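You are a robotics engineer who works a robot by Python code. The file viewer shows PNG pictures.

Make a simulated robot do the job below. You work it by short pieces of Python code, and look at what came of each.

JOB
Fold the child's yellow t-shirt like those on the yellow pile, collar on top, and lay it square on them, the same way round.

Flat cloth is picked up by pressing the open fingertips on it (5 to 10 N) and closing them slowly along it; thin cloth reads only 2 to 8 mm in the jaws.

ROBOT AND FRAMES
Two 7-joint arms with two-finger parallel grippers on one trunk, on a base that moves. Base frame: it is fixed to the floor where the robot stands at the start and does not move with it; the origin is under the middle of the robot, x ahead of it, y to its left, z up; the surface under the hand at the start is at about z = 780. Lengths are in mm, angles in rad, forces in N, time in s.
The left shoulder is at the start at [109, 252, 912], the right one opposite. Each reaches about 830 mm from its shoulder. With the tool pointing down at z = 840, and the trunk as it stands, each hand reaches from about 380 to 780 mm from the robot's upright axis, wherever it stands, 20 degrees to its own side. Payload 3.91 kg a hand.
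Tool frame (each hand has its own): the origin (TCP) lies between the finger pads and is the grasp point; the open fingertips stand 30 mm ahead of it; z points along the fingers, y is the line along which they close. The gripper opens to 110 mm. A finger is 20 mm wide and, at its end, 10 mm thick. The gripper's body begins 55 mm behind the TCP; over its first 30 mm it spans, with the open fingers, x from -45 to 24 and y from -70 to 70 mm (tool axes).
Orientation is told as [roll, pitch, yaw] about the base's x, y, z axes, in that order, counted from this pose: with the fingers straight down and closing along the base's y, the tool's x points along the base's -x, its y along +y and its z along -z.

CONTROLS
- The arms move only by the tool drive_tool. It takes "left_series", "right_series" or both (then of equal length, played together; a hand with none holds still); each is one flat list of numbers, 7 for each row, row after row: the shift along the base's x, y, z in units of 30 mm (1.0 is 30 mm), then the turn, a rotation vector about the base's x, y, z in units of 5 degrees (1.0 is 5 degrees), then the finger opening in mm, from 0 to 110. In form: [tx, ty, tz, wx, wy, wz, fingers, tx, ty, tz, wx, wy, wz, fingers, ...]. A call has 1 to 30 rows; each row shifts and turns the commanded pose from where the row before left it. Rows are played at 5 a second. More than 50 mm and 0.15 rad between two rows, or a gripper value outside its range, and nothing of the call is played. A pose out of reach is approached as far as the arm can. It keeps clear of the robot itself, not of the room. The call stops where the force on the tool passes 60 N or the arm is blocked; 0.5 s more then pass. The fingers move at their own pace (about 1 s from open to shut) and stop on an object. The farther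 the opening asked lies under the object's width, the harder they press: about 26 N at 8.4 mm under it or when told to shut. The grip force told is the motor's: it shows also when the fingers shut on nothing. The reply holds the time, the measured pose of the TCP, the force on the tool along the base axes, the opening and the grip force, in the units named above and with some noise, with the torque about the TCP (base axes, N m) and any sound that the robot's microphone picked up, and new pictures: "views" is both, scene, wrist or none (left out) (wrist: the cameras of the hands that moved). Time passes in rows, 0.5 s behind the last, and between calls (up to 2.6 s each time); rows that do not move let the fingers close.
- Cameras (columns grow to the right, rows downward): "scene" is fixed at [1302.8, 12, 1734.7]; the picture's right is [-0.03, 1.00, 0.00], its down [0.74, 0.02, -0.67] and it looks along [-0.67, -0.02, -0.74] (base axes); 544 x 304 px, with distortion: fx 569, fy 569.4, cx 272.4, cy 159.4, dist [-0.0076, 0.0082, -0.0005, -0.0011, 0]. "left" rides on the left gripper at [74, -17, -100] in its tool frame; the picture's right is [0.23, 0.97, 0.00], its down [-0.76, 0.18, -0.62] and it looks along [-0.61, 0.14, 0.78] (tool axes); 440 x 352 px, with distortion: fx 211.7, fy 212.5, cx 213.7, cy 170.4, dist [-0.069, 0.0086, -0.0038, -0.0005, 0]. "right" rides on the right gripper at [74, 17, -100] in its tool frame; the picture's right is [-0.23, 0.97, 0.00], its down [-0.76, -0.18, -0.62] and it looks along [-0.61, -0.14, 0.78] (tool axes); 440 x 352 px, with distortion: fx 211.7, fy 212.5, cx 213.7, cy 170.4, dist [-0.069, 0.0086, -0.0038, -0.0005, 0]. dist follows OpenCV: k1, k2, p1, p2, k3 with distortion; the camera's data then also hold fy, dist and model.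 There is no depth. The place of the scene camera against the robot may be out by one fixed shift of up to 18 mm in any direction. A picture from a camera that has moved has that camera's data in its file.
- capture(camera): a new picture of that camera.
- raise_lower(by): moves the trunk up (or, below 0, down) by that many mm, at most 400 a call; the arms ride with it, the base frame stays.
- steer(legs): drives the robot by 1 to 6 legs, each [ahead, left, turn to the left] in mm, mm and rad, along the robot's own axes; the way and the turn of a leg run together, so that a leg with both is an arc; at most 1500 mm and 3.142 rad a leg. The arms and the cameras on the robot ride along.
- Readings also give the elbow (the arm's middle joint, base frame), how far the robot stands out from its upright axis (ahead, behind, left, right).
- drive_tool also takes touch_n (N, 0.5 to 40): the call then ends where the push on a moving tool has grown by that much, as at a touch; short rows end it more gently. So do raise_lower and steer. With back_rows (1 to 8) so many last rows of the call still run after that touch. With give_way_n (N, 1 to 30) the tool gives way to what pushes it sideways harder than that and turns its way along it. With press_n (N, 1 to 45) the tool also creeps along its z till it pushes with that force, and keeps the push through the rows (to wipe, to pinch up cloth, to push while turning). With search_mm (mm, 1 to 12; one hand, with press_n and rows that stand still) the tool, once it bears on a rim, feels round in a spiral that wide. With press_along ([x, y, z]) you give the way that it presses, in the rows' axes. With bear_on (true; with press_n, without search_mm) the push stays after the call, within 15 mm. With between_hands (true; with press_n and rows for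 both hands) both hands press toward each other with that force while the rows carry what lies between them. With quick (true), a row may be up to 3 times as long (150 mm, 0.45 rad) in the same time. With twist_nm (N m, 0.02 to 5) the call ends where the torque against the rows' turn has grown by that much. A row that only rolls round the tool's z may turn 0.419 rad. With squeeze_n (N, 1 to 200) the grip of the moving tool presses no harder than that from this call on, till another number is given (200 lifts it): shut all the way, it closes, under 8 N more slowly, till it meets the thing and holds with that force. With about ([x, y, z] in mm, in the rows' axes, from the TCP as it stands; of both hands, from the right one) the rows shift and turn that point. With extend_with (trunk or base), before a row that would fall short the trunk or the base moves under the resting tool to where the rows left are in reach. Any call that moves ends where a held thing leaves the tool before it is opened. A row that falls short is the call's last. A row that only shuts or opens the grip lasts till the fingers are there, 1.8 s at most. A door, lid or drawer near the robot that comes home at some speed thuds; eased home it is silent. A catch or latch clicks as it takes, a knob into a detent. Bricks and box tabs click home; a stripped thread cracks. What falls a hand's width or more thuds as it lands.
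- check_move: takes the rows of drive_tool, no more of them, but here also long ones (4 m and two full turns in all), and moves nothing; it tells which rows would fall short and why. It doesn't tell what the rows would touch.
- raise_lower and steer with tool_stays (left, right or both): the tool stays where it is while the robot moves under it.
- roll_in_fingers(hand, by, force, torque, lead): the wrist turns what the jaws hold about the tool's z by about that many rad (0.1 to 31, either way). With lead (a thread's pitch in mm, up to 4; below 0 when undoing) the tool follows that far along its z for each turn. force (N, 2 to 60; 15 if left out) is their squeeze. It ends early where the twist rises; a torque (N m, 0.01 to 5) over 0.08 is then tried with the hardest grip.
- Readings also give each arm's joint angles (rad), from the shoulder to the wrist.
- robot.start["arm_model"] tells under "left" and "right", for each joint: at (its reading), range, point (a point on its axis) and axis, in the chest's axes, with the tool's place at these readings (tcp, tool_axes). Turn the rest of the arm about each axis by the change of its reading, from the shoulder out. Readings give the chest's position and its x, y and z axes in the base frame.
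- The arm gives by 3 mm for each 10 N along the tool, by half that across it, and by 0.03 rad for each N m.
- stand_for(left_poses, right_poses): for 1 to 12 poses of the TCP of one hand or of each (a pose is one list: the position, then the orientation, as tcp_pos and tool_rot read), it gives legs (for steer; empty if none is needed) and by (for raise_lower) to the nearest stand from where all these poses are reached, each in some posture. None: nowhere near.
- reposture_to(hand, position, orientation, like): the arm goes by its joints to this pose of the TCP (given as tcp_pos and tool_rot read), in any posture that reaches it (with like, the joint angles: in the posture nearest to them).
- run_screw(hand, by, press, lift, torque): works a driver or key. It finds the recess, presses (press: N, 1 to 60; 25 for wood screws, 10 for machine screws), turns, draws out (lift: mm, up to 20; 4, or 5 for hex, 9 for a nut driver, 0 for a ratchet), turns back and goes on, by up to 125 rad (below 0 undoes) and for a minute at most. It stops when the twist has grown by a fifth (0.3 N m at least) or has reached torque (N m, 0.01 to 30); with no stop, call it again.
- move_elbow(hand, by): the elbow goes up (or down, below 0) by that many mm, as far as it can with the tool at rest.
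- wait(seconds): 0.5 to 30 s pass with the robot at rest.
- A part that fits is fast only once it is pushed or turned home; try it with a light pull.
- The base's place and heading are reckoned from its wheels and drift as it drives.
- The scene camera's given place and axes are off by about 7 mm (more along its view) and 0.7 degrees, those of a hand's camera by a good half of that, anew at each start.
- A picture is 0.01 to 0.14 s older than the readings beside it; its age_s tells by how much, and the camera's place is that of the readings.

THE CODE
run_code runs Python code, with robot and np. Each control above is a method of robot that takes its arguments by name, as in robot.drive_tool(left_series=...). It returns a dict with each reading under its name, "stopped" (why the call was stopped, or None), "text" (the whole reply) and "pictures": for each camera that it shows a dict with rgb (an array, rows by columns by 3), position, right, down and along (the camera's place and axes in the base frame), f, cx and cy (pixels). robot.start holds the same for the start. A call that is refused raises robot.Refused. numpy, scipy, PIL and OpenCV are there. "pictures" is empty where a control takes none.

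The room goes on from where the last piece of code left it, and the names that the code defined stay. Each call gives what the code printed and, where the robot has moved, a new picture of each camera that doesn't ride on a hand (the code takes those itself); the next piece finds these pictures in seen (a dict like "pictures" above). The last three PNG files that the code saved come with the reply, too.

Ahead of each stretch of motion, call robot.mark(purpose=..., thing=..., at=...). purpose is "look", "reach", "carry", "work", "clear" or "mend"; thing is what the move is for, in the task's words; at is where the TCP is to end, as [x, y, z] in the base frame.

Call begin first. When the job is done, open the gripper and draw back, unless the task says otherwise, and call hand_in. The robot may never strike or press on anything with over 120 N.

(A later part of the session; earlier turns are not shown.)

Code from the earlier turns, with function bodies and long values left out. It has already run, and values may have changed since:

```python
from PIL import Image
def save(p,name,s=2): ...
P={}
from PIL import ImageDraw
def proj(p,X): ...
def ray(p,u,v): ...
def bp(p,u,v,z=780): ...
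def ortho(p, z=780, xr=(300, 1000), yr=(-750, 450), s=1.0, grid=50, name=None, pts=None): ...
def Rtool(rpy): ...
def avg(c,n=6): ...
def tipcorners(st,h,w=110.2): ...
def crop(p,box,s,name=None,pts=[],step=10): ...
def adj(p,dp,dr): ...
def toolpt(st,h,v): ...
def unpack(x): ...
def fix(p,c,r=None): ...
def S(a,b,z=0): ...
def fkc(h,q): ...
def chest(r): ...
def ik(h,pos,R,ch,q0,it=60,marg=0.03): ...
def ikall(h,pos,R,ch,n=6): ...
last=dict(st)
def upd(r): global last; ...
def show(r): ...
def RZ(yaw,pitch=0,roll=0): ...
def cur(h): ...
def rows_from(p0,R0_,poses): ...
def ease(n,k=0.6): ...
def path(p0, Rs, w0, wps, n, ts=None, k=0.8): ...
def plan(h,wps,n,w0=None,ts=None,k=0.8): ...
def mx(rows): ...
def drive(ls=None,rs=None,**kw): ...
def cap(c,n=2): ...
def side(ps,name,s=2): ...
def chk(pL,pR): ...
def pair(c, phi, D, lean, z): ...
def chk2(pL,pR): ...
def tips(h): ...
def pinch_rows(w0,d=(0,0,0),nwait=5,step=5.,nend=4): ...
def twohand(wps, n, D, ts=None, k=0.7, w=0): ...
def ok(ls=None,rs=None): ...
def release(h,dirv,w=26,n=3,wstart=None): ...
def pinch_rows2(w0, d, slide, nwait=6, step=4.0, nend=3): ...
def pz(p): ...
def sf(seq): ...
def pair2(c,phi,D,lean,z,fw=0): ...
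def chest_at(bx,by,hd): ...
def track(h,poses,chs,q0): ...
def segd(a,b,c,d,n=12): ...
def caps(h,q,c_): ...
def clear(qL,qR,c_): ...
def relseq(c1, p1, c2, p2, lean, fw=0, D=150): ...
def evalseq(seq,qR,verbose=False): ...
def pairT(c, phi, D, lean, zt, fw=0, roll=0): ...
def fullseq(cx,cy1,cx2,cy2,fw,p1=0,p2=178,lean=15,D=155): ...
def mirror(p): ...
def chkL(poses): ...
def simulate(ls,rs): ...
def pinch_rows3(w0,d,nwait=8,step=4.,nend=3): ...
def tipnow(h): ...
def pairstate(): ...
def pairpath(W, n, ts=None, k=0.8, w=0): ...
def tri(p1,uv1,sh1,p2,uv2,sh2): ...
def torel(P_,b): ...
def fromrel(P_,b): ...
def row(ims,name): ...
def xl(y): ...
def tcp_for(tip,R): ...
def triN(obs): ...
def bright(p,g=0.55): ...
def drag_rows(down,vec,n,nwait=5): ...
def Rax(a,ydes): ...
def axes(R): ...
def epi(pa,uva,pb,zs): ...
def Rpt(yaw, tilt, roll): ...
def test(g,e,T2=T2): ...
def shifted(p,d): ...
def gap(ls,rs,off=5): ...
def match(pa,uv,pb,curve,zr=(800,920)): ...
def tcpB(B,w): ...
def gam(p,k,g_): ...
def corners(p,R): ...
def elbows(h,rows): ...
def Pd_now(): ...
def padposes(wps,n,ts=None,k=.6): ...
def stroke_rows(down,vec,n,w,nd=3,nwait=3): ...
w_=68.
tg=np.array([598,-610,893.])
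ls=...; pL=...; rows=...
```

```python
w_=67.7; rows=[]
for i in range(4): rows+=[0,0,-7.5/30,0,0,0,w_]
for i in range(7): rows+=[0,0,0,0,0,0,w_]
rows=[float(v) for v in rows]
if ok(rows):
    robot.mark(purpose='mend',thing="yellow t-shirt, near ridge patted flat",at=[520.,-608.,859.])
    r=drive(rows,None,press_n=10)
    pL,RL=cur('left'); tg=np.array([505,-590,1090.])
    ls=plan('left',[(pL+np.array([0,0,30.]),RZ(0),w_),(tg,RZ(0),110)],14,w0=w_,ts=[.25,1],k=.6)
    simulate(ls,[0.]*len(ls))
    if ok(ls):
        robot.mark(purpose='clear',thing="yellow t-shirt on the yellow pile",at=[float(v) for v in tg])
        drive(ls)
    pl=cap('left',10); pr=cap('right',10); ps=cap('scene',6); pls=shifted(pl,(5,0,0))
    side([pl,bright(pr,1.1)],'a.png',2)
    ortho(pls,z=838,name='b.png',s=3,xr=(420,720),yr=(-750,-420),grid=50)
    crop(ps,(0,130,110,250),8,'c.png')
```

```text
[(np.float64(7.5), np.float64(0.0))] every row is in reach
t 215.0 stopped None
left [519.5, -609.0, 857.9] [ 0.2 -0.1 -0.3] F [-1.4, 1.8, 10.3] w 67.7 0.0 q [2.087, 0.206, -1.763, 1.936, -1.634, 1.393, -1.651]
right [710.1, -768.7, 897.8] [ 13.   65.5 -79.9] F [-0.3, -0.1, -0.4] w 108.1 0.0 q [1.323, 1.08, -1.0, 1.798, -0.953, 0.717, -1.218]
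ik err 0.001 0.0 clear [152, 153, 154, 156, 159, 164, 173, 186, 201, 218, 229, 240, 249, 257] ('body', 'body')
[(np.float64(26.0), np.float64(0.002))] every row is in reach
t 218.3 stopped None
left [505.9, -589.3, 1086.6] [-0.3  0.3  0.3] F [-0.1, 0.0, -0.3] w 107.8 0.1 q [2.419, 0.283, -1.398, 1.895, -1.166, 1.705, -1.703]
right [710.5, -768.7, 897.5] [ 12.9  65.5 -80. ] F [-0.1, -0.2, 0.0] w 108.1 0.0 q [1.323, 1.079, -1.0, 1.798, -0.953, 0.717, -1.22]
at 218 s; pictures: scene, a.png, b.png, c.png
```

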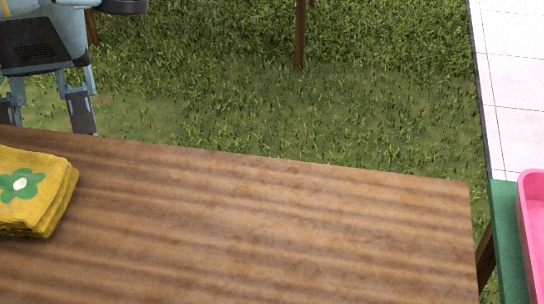

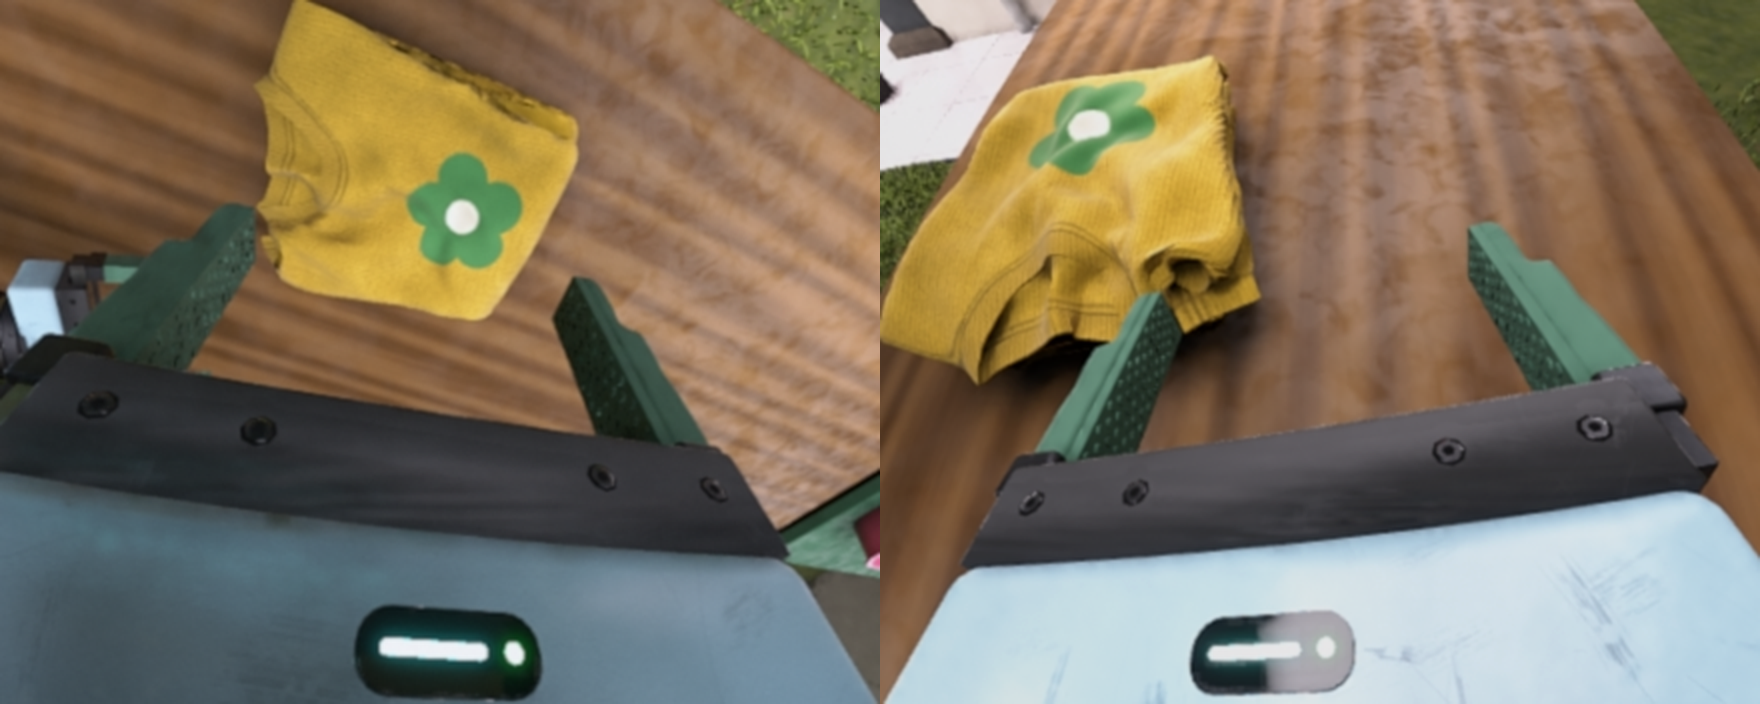

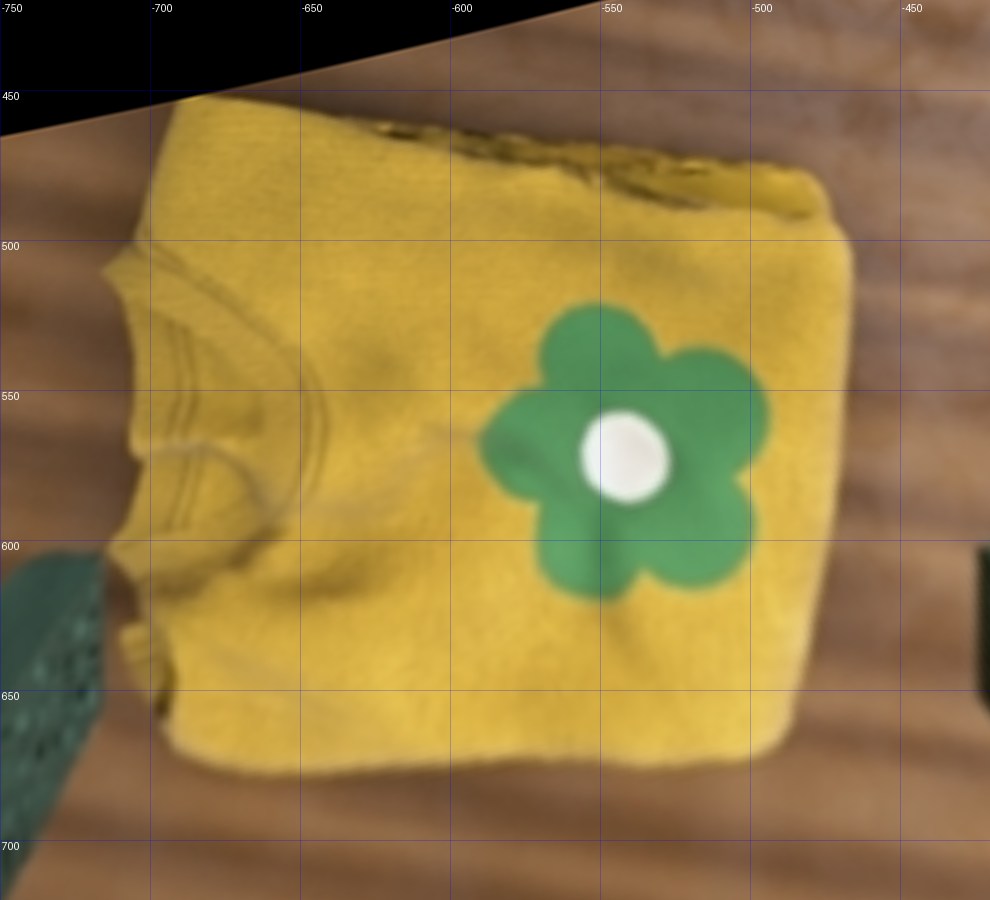

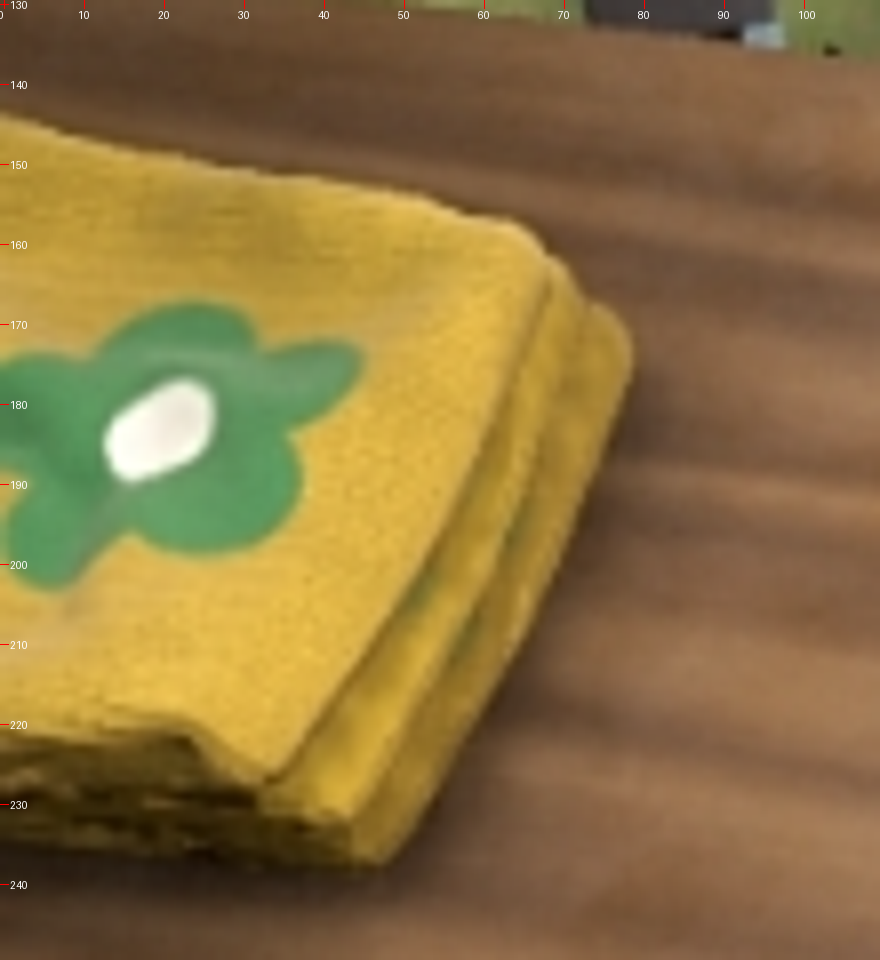

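```python
plM,prM,psM=pl,pr,ps
crop(pls,(115,0,305,170),7,'a.png')
crop(gam(pr,1.1,0.8),(0,10,220,200),6,'b.png')
# overlay of the pile's top outline (measured before the shirt was laid on it)
pile=[(470,-680),(478,-470),(667,-463),(667,-688),(623,-709),(516,-705)]
im=ortho(pls,z=835,name='c.png',s=3,xr=(420,720),yr=(-750,-420),grid=0)
I=Image.open('c.png'); d=ImageDraw.Draw(I); d.line([((y+750)*3,(x-420)*3) for x,y in pile+pile[:1]],fill=(255,0,0),width=2); I.save('c.png')
```

```text
at 218 s; pictures: a.png, b.png, c.png
```

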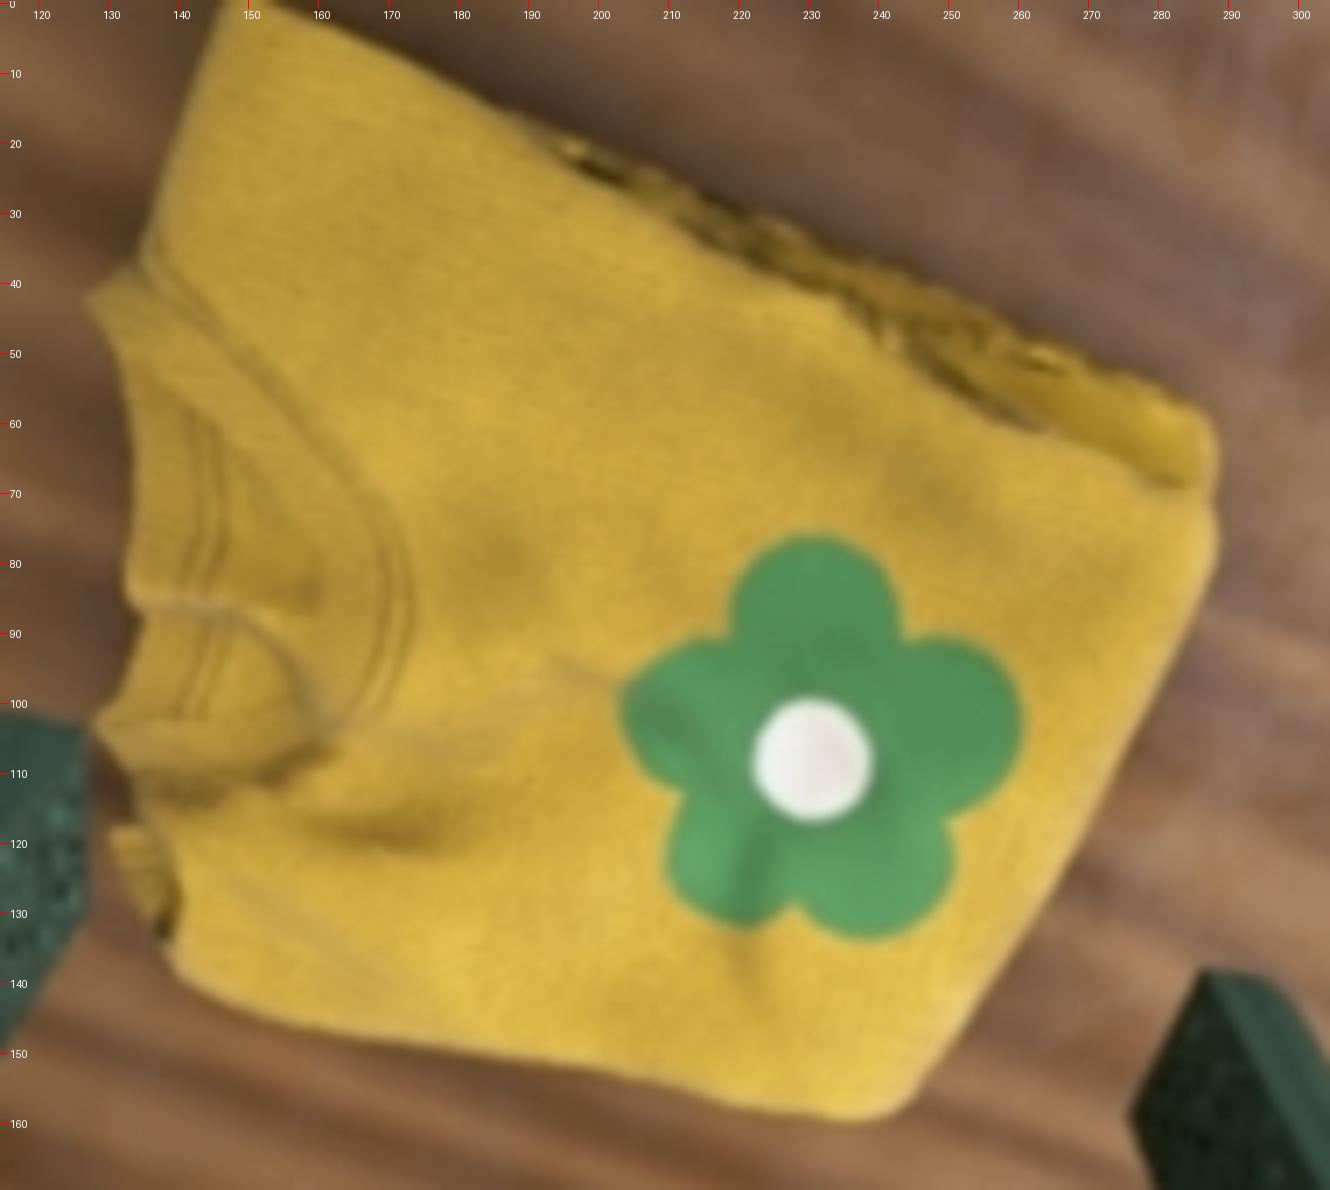

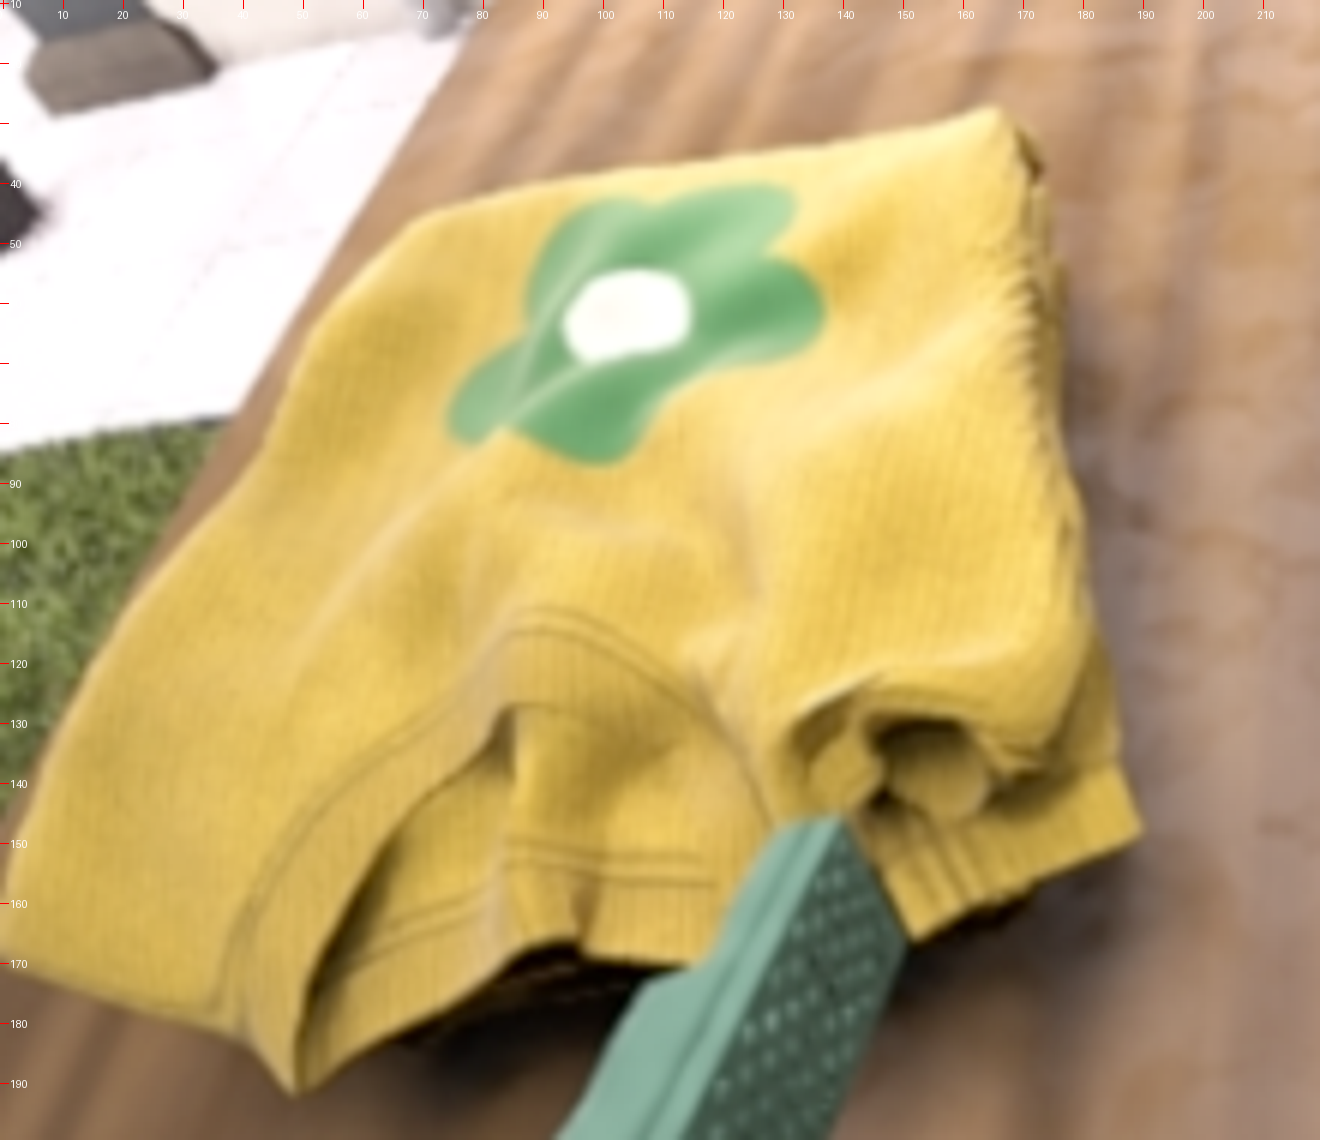

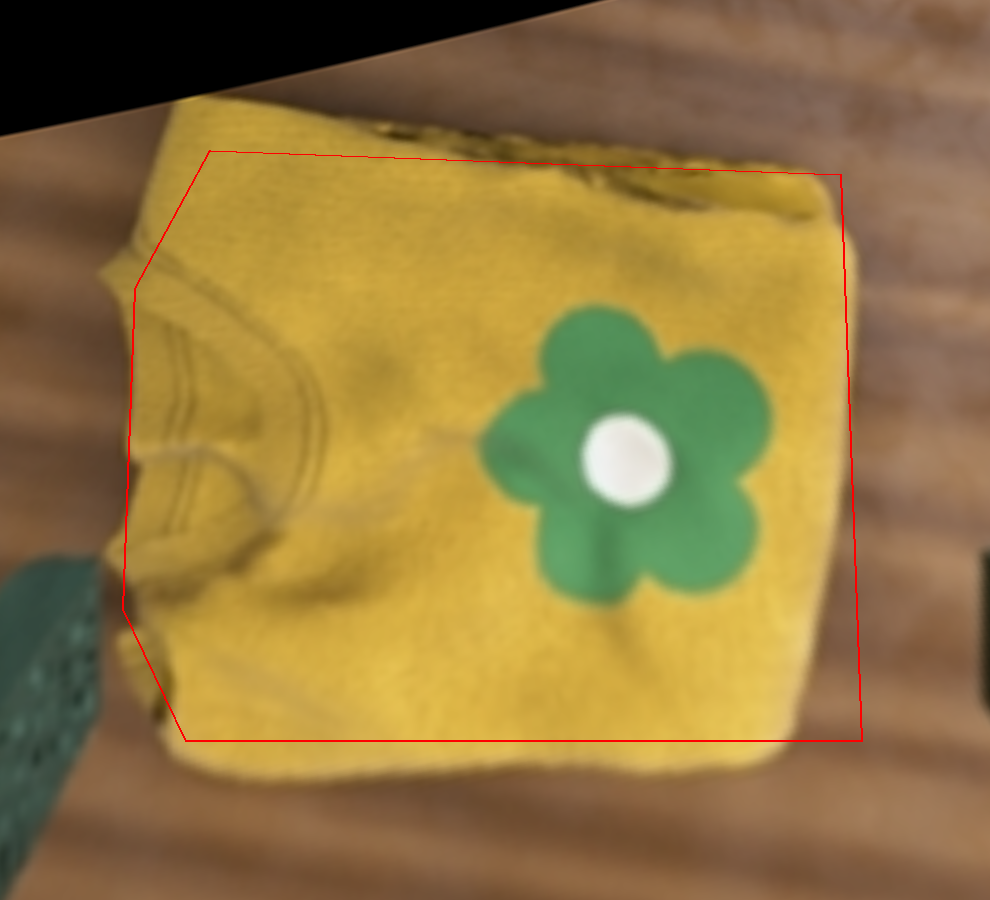

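```python
for nm,a,b in [('white centre',(230,108),(104,62)),('petal to collar',(203,100),(99,86)),('near petal',(230,76),(75,80)),('far petal',(220,131),(137,61)),('notch near',(218,90),(84,81)),('collar low',(172,88),(88,111)),('near tip',(127,42),(49,191)),('fin',(134,86),(88,166)),('far roll inner',(141,124),(146,122)),('far roll outer',(146,142),(180,122)),('fold far corner',(243,157),(165,28))]:
    print(nm,triN([(pls,a),(pr,b)]))
print('scene corners: packet',bp(psM,33,227,832).round(),bp(psM,66,160,832).round(),'pile top',bp(psM,43,232,812).round(),bp(psM,70,163,812).round())
print('flower by scene',bp(psM,19.5,183,845).round())
```

```text
white centre (array([ 571.6, -542.9,  841.3]), [1.0, 1.0])
petal to collar (array([ 570.1, -589.7,  838.4]), [1.4, 1.4])
near petal (array([ 523.7, -556. ,  832.7]), [0.9, 0.9])
far petal (array([ 619.3, -548.3,  836.5]), [0.3, 0.3])
notch near (array([ 546.4, -570.8,  839. ]), [0.7, 0.7])
collar low (array([ 563.8, -639.6,  841.9]), [5.1, 5.1])
near tip (array([ 515. , -721.4,  816.4]), [1.6, 1.6])
fin (array([ 573.7, -706.2,  832.2]), [0.4, 0.4])
far roll inner (array([ 638.7, -683.4,  848.9]), [8.3, 8.3])
far roll outer (array([ 675.5, -678.5,  839.6]), [3.1, 3.1])
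fold far corner (array([ 661. , -490.7,  843. ]), [0.9, 0.9])
scene corners: packet [ 668. -478.  832.] [ 491. -465.  832.] pile top [ 665. -466.  812.] [ 482. -464.  812.]
flower by scene [ 570. -534.  845.]
at 218 s; pictures: none, as the robot has not moved
```

```python
pc,Rc=cur('right'); tg=np.array([680,-815,1030.]); Re=Rpt(0,42,-84)
rs=plan('right',[(tg,Re,108)],11,k=.6)
simulate([0.]*len(rs),rs); ez=elbows('right',rs)
if ok(None,rs) and ez>950:
    robot.mark(purpose='clear',thing="yellow t-shirt on the yellow pile",at=[float(v) for v in tg])
    drive(None,rs); print(last['right_elbow'])
pl=cap('left',8); pr=cap('right',8); ps=cap('scene',4)
side([pl,bright(pr,1.1)],'a.png',2)
side([P['scene'],ps],'b.png',1)
print('change of left view over the last move',np.abs(pl['rgb'][0:160,150:290].astype(float)-plM['rgb'][0:160,150:290]).mean().round(2))
```

```text
ik err 0.0 0.001 clear [252, 247, 240, 233, 227, 221, 216, 212, 210, 208, 207] ('body', 'cam')
elbow z [989, 999, 1011, 1025, 1038, 1047, 1055, 1062, 1068, 1072, 1075] q end [ 1.73  1.21 -1.    1.94 -1.1   1.16 -0.77]
[(np.float64(17.5), np.float64(0.04))] every row is in reach
t 220.9 stopped None
left [505.7, -589.5, 1086.5] [-0.3  0.4  0.3] F [-0.1, 0.0, -0.4] w 107.8 0.1 q [2.419, 0.281, -1.398, 1.895, -1.166, 1.705, -1.703]
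right [679.9, -815.8, 1029.7] [  6.9  47.6 -80.9] F [-0.3, 0.0, -0.2] w 108.1 0.0 q [1.707, 1.203, -0.969, 1.946, -1.108, 1.169, -0.77]
[481.0, -1177.1, 1072.1]
change of left view over the last move 1.83
at 221 s; pictures: scene, a.png, b.png
```

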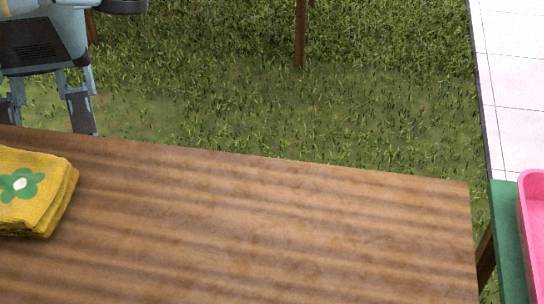

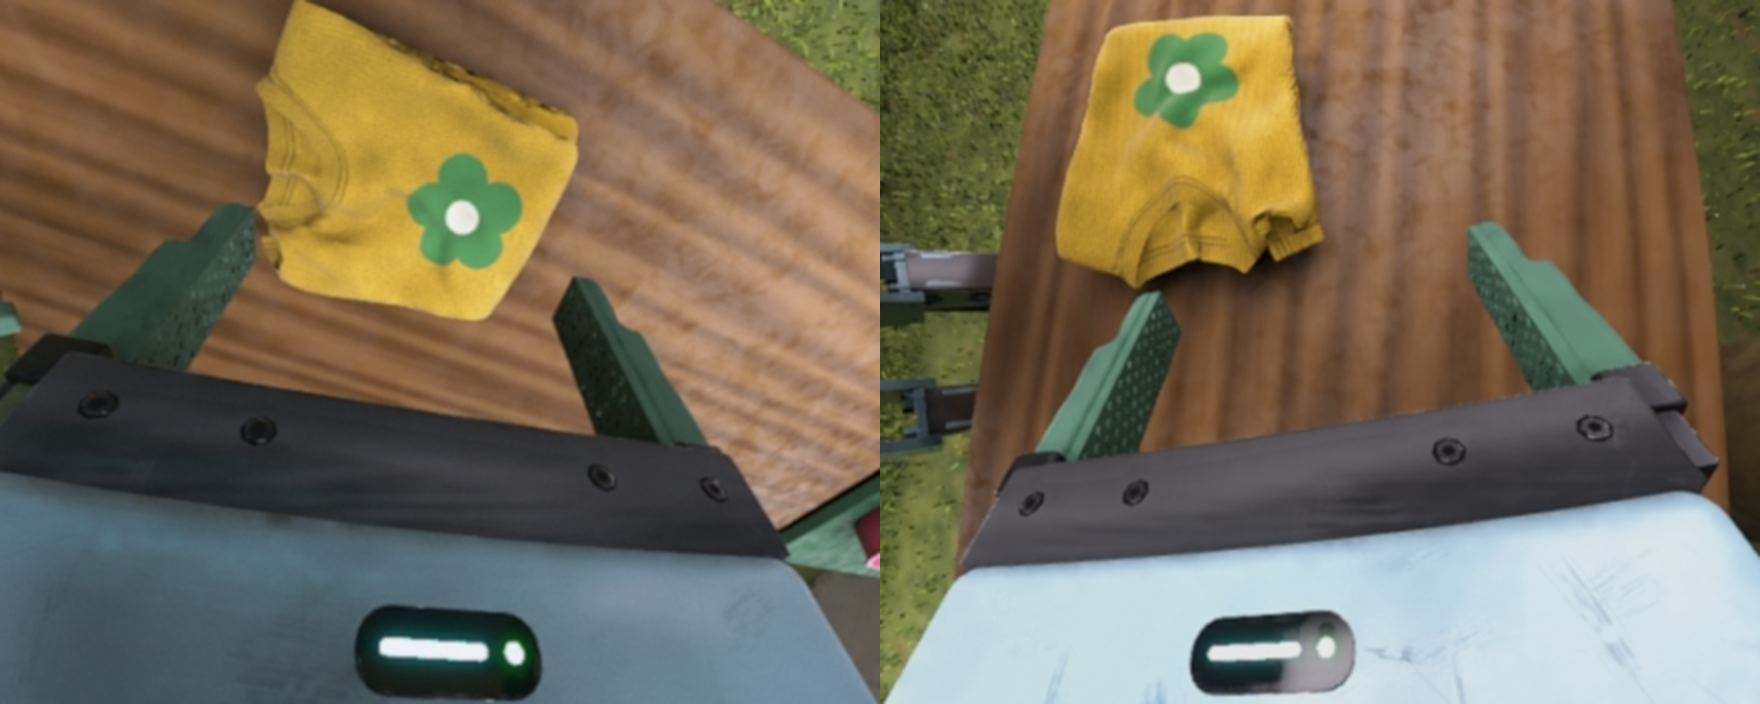

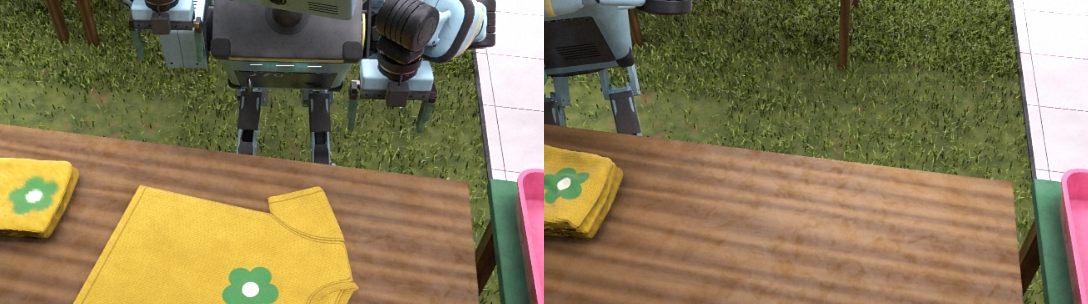

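Request:
hand_in()

```text
Handed in.
```

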